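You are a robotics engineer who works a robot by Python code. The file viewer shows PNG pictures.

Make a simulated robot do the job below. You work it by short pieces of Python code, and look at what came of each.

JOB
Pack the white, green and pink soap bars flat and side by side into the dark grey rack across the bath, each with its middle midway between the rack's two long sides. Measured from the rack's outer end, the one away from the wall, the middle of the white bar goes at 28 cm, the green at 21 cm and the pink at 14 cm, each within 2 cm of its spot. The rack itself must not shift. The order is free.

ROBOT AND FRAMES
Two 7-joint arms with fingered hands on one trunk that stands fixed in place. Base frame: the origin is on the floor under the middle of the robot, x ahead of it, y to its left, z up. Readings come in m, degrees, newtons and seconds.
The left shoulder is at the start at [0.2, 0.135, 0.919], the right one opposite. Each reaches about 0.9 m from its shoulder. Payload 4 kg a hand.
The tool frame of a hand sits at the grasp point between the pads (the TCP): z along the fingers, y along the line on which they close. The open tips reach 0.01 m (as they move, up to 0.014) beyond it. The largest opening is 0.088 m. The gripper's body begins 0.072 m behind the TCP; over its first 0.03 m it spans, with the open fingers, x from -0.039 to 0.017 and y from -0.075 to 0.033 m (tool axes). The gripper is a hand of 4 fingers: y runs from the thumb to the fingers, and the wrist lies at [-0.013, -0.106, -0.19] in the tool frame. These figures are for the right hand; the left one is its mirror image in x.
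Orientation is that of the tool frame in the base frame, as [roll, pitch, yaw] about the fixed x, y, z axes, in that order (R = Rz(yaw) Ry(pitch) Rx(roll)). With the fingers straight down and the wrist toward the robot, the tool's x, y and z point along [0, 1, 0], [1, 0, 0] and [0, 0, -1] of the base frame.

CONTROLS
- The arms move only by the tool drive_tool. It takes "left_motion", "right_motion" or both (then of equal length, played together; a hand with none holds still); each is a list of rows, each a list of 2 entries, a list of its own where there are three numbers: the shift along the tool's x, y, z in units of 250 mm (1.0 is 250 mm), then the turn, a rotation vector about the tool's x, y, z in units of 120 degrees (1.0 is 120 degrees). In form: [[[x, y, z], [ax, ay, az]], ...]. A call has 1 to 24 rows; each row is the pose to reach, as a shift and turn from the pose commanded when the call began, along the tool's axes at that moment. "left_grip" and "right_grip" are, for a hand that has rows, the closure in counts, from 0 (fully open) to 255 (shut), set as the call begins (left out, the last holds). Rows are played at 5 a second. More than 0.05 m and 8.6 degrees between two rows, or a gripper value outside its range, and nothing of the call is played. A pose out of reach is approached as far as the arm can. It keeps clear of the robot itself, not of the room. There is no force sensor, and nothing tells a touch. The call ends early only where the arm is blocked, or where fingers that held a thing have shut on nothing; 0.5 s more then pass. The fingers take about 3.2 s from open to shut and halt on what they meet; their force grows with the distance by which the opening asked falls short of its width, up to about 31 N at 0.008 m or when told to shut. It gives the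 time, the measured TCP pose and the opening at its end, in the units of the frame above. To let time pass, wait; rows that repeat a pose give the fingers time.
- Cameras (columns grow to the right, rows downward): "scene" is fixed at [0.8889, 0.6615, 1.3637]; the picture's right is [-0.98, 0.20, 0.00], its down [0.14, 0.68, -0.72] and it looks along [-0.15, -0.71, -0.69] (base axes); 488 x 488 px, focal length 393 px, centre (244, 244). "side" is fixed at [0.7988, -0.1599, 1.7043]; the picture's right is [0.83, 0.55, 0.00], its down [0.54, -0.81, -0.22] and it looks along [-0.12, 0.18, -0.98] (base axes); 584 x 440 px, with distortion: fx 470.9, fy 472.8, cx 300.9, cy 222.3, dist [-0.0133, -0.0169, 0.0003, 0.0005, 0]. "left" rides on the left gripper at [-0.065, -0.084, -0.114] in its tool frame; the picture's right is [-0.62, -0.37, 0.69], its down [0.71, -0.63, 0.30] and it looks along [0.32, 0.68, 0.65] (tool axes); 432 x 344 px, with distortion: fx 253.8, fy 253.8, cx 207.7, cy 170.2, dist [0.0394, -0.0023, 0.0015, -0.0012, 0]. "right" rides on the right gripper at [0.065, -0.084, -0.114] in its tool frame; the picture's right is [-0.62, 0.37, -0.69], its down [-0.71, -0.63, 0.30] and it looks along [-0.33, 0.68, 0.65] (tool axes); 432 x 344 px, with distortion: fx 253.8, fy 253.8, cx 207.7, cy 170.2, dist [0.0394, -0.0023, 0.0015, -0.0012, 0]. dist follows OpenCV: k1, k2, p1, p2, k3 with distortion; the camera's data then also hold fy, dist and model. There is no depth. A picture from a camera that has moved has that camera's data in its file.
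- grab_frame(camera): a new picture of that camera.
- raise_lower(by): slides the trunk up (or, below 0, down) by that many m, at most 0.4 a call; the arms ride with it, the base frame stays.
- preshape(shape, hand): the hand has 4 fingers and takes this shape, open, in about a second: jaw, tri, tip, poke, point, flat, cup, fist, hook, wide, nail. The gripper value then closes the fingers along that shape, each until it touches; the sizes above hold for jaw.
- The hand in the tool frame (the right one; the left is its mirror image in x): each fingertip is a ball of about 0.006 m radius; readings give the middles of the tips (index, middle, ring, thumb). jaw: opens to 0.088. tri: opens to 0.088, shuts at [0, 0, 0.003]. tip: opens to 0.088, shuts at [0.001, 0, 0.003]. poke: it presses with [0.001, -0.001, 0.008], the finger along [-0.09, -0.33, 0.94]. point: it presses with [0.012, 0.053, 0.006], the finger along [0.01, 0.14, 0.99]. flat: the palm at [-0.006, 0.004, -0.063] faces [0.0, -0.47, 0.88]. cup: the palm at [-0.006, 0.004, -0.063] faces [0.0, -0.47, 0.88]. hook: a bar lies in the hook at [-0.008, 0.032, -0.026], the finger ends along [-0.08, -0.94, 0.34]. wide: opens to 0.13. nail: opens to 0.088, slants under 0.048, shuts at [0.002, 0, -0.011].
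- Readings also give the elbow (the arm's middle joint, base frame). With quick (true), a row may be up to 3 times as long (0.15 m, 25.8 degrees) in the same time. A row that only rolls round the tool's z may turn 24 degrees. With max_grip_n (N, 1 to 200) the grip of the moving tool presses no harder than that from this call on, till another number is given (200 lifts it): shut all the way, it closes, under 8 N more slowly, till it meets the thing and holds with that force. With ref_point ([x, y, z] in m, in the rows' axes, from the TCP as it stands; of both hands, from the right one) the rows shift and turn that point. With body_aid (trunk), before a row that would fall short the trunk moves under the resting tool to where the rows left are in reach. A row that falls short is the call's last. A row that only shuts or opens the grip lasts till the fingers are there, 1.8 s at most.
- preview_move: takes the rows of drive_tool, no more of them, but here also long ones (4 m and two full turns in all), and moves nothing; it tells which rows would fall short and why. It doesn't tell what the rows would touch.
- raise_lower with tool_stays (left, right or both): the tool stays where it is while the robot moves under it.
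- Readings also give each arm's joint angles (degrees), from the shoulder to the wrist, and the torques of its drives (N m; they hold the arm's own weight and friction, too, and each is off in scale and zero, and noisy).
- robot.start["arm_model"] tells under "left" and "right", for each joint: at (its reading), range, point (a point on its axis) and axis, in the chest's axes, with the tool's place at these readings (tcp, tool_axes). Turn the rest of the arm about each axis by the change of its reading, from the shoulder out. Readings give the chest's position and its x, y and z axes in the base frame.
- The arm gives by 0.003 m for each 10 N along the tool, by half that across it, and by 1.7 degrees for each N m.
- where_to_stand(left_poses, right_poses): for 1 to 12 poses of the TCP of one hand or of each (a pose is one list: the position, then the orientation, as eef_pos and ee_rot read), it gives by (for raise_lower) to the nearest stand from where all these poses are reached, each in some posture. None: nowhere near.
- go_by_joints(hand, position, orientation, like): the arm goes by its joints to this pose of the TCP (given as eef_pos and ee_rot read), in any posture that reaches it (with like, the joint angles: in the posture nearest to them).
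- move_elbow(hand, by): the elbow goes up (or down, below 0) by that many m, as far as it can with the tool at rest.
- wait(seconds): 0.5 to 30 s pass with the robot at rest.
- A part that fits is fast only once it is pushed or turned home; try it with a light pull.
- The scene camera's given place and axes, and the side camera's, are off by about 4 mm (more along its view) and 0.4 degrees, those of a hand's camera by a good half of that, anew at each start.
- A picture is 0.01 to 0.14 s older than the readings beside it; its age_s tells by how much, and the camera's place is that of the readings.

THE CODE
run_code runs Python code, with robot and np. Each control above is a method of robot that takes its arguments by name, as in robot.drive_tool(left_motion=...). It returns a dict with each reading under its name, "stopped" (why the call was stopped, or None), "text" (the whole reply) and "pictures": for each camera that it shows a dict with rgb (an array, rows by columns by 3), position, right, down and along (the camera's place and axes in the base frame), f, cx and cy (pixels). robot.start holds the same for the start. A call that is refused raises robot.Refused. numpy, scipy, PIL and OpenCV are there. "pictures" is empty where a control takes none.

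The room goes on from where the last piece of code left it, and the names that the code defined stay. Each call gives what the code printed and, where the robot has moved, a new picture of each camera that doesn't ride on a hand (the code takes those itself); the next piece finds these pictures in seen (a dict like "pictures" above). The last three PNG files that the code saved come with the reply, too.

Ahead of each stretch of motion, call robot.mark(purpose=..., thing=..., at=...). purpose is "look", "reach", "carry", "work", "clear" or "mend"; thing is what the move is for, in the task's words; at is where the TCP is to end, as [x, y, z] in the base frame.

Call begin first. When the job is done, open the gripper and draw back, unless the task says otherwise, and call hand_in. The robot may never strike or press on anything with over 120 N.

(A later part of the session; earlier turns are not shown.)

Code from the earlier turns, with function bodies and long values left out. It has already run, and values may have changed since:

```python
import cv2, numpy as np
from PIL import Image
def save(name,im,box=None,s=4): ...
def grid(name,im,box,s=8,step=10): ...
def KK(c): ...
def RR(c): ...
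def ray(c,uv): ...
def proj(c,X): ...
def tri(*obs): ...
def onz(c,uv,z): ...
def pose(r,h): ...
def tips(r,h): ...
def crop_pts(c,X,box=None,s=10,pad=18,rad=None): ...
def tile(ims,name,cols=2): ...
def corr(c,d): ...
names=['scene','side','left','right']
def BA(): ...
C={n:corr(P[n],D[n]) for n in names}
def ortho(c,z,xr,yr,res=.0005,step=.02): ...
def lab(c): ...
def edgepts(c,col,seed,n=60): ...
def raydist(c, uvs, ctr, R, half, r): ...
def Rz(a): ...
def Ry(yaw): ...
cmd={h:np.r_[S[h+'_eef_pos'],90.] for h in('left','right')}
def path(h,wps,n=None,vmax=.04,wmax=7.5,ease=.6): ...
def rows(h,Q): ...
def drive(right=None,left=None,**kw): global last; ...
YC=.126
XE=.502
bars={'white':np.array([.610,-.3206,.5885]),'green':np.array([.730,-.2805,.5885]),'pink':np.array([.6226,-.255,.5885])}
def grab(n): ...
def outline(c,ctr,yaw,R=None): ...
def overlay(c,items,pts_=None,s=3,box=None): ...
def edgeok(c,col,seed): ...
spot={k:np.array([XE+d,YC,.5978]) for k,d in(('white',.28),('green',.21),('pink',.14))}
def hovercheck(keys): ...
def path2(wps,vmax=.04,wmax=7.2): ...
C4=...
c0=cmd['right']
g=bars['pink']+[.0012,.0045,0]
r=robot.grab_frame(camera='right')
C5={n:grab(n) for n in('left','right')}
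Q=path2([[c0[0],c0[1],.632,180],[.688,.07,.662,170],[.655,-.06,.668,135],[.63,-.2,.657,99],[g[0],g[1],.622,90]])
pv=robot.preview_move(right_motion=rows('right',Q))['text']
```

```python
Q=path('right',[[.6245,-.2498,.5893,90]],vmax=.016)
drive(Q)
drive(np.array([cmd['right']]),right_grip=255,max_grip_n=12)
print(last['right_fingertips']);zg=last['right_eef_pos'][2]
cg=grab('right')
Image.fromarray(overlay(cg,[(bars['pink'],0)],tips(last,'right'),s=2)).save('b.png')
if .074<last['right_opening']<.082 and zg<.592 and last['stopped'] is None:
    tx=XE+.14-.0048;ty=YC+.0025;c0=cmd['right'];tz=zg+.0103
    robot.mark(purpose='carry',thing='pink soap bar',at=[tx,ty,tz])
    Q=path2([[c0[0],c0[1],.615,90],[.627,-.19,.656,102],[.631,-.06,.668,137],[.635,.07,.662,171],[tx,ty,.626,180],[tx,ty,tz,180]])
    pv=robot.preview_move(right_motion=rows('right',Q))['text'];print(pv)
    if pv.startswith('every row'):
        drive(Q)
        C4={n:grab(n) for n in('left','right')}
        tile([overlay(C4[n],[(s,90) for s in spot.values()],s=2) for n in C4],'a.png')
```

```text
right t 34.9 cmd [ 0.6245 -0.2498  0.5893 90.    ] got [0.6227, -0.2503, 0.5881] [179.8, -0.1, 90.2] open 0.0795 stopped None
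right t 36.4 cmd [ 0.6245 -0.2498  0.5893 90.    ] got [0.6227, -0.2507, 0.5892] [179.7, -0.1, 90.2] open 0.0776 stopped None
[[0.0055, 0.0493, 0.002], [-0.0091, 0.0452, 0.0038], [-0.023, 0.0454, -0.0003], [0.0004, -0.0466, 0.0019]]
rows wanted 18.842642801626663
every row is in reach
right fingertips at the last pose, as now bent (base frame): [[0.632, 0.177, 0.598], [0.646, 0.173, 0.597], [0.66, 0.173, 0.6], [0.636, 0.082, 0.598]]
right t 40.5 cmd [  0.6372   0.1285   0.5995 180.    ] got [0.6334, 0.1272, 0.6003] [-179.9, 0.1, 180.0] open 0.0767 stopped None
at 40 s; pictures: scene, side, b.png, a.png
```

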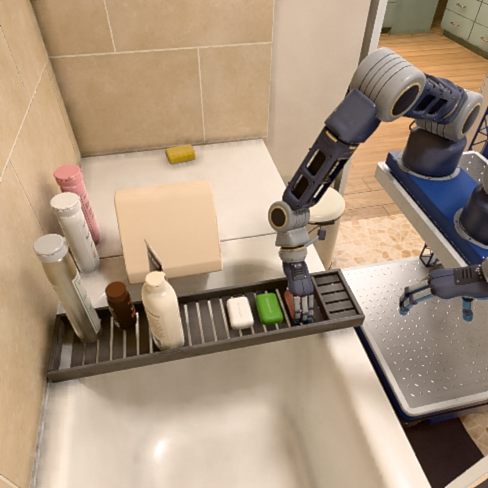

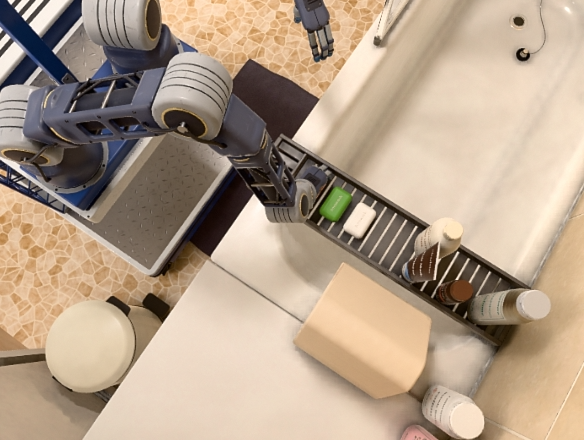

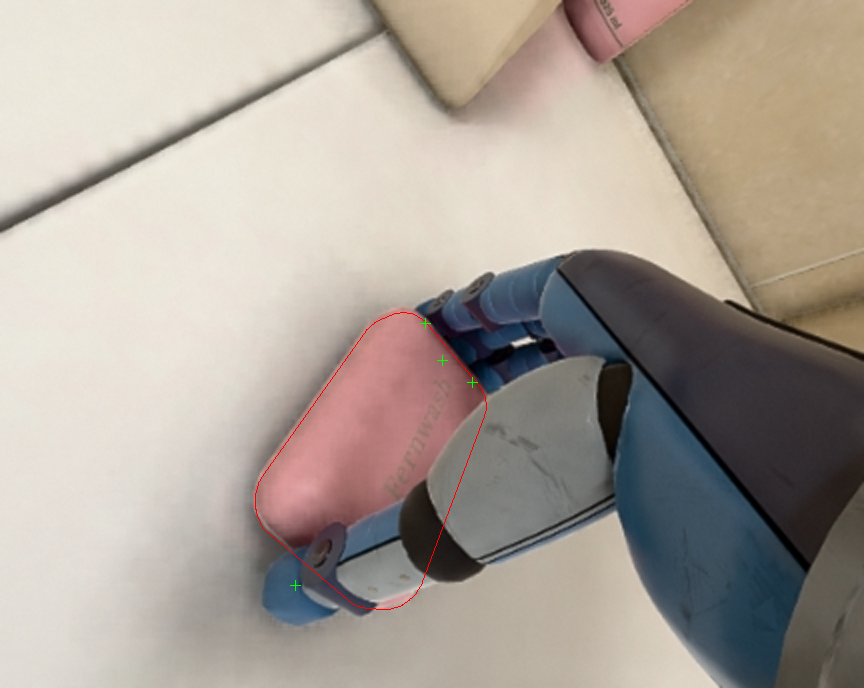

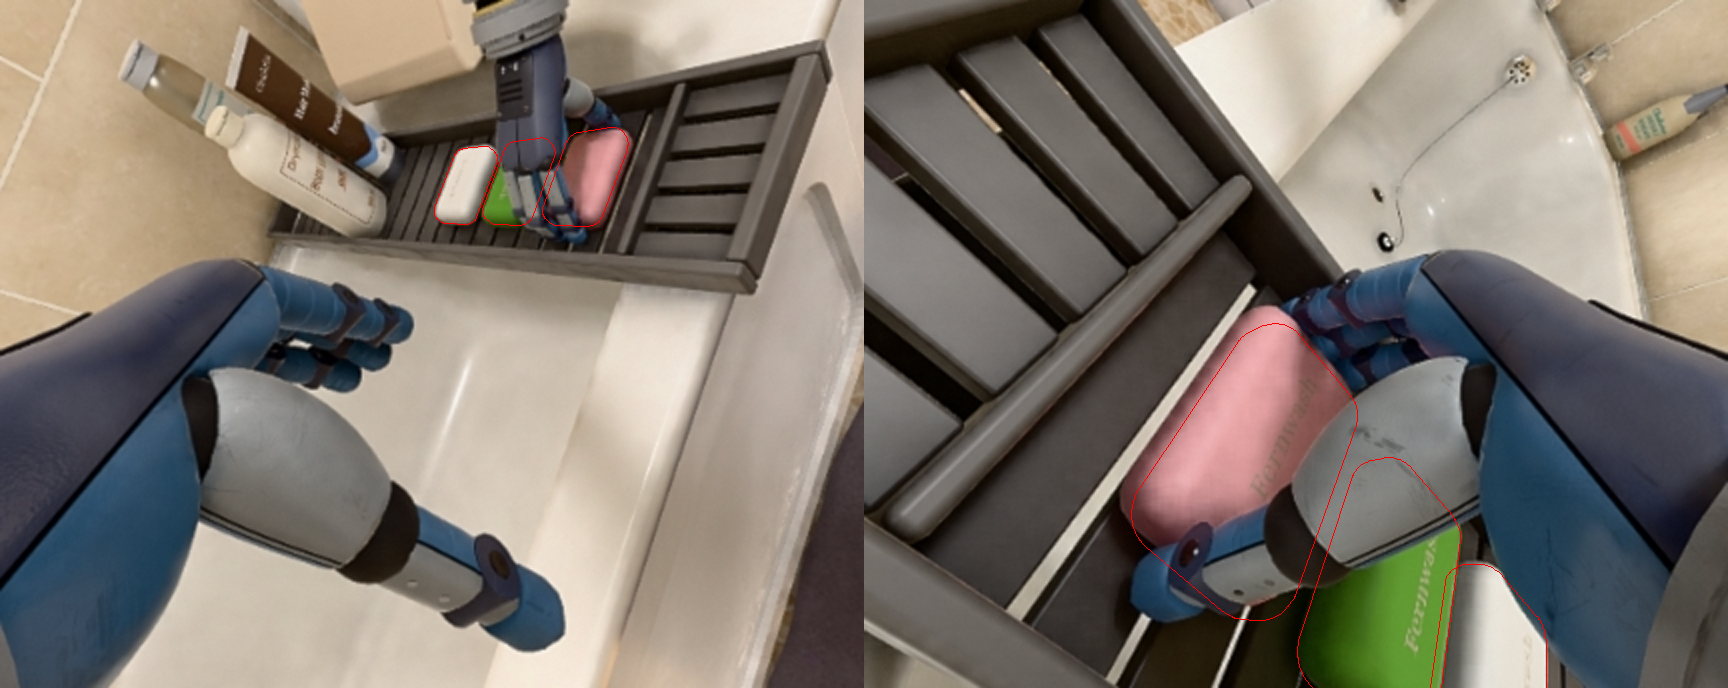

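```python
c0=cmd['right']
robot.mark(purpose='clear',thing='pink soap bar',at=[.59,-.04,.75])
drive(np.array([cmd['right']]),right_grip=0)
ft=np.array(last['right_fingertips']);print(ft)
if ft[1,1]-ft[3,1]>.098:
    Q=path2([[c0[0],c0[1],.635,180],[.622,.07,.70,170],[.59,-.04,.75,145]])
    drive(Q)
F={n:grab(n) for n in names}
tile([ortho(C['side'],.609,(.47,1.23),(.02,.23)),ortho(F['side'],.609,(.47,1.23),(.02,.23)),ortho(F['scene'],.609,(.47,1.23),(.02,.23))],'a.png',1)
Image.fromarray(overlay(F['left'],[(s,90) for s in spot.values()],s=4,box=(120,0,432,170))).save('b.png')
tile([cv2.resize(cv2.absdiff(F[n]['rgb'],C[n]['rgb']),None,fx=1.5,fy=1.5) for n in('scene','side')],'c.png')
```

```text
right t 42.0 cmd [  0.6372   0.1285   0.5995 180.    ] got [0.6334, 0.127, 0.6005] [-179.9, 0.1, 179.9] open 0.0802 stopped None
[[ 0.0057  0.051   0.002 ]
 [-0.009   0.0493  0.0031]
 [-0.0231  0.051   0.001 ]
 [ 0.0003 -0.0508  0.0004]]
rows wanted 10.548121265419383
right t 44.7 cmd [  0.59  -0.04   0.75 145.  ] got [0.5887, -0.0423, 0.7473] [-179.9, -0.1, 144.6] open 0.0807 stopped None
at 46 s; pictures: scene, side, a.png, b.png, c.png
```

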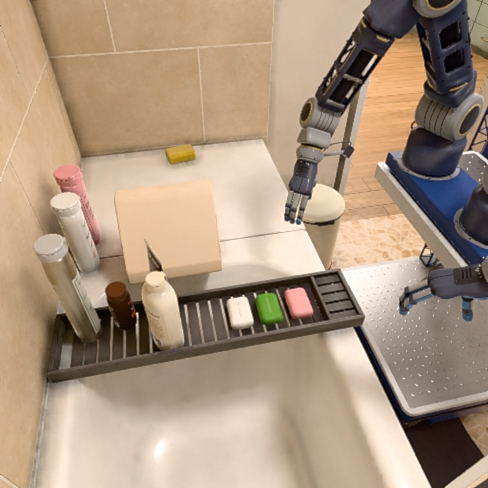

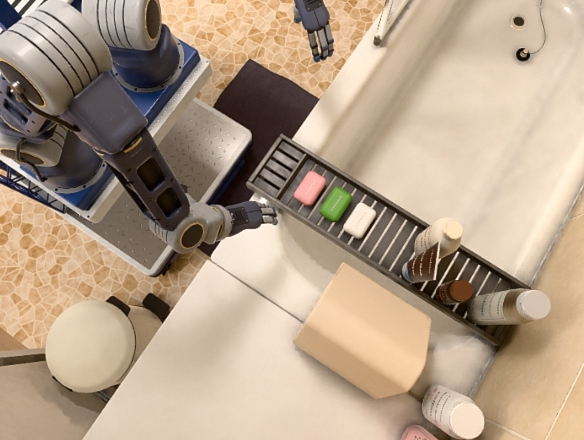

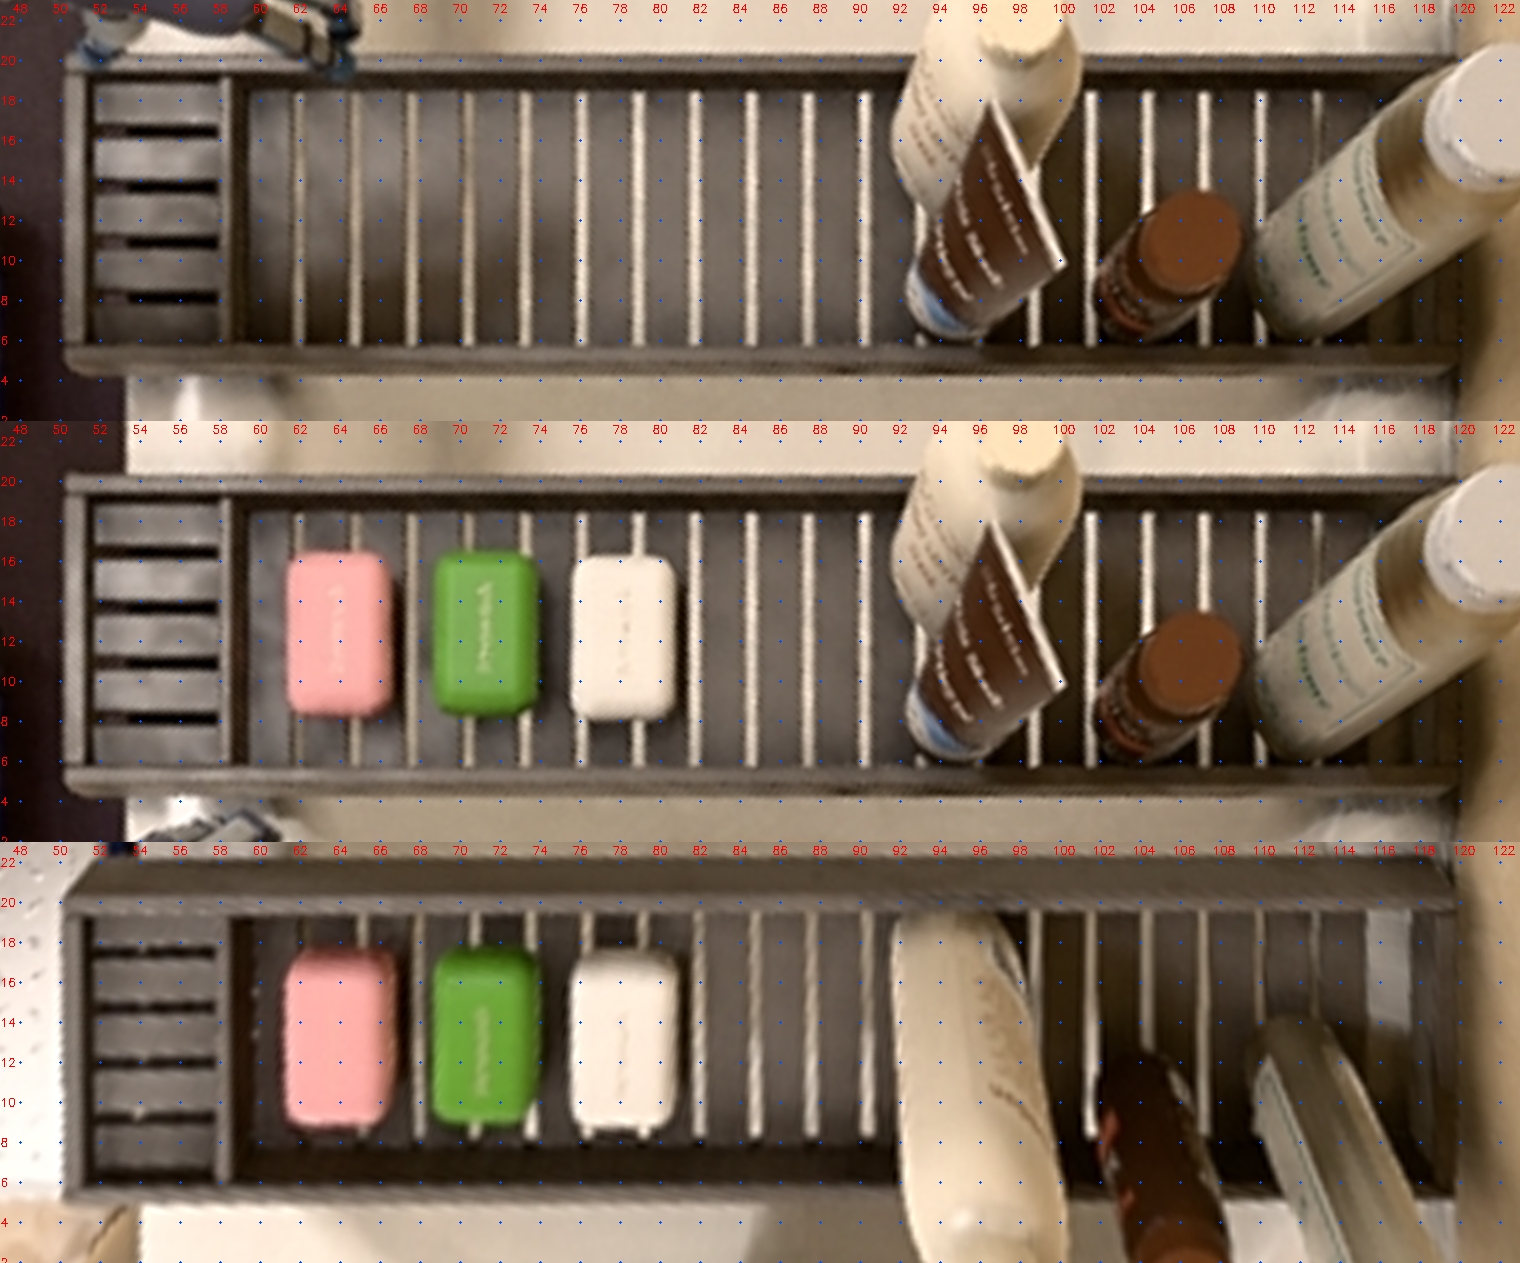

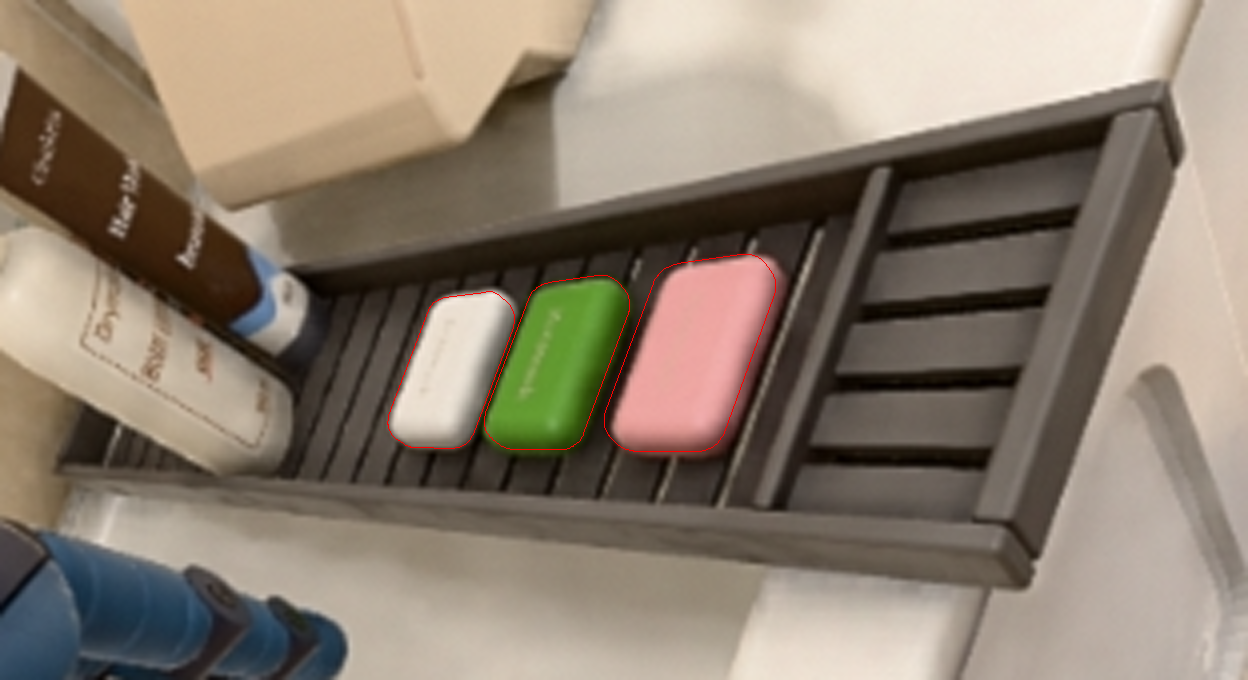

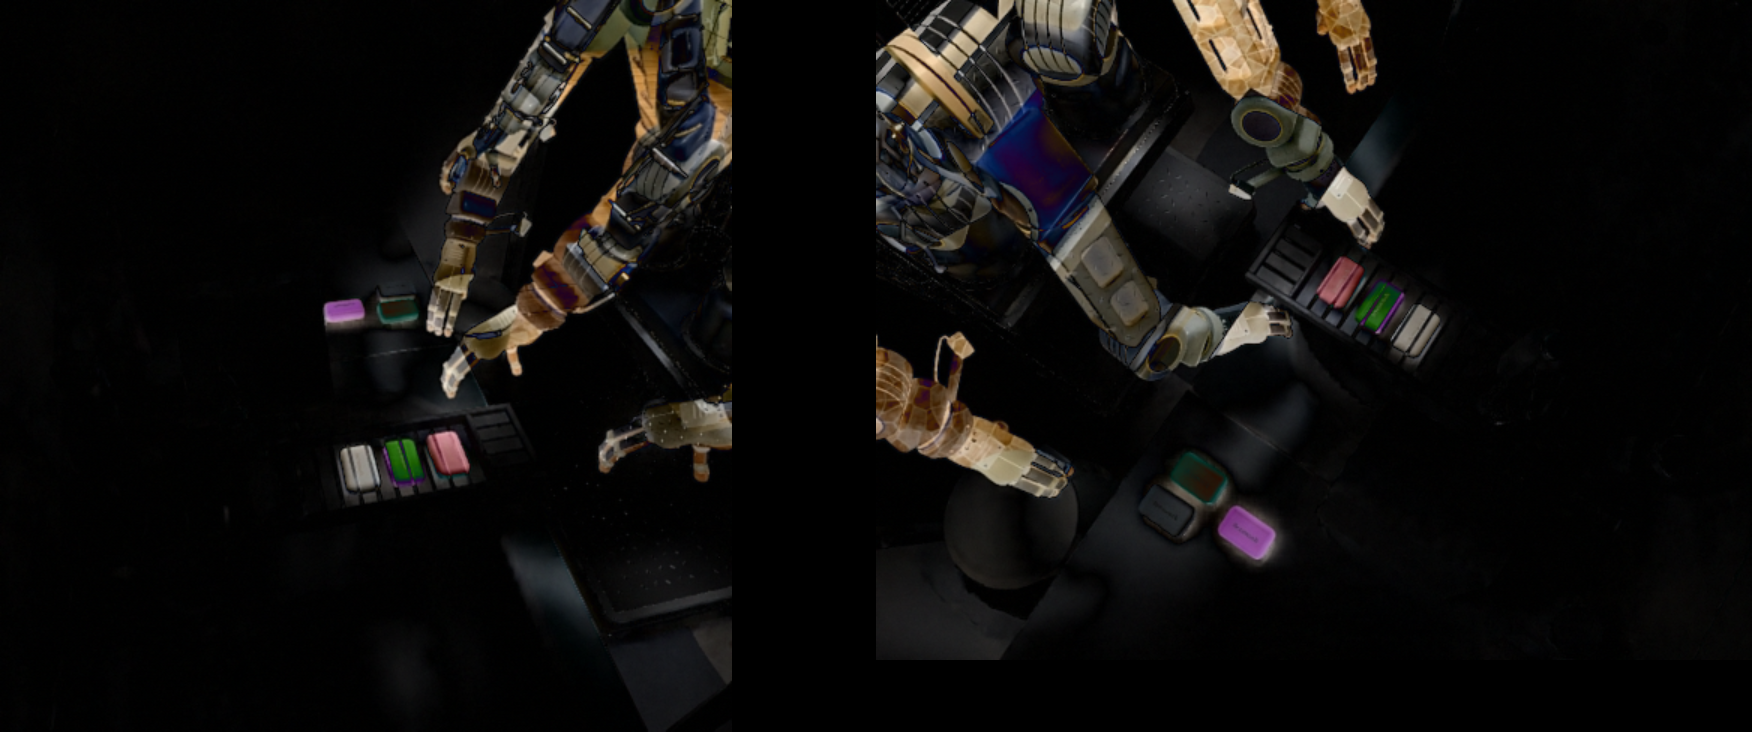

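Request:
hand_in()

```text
Handed in.
```

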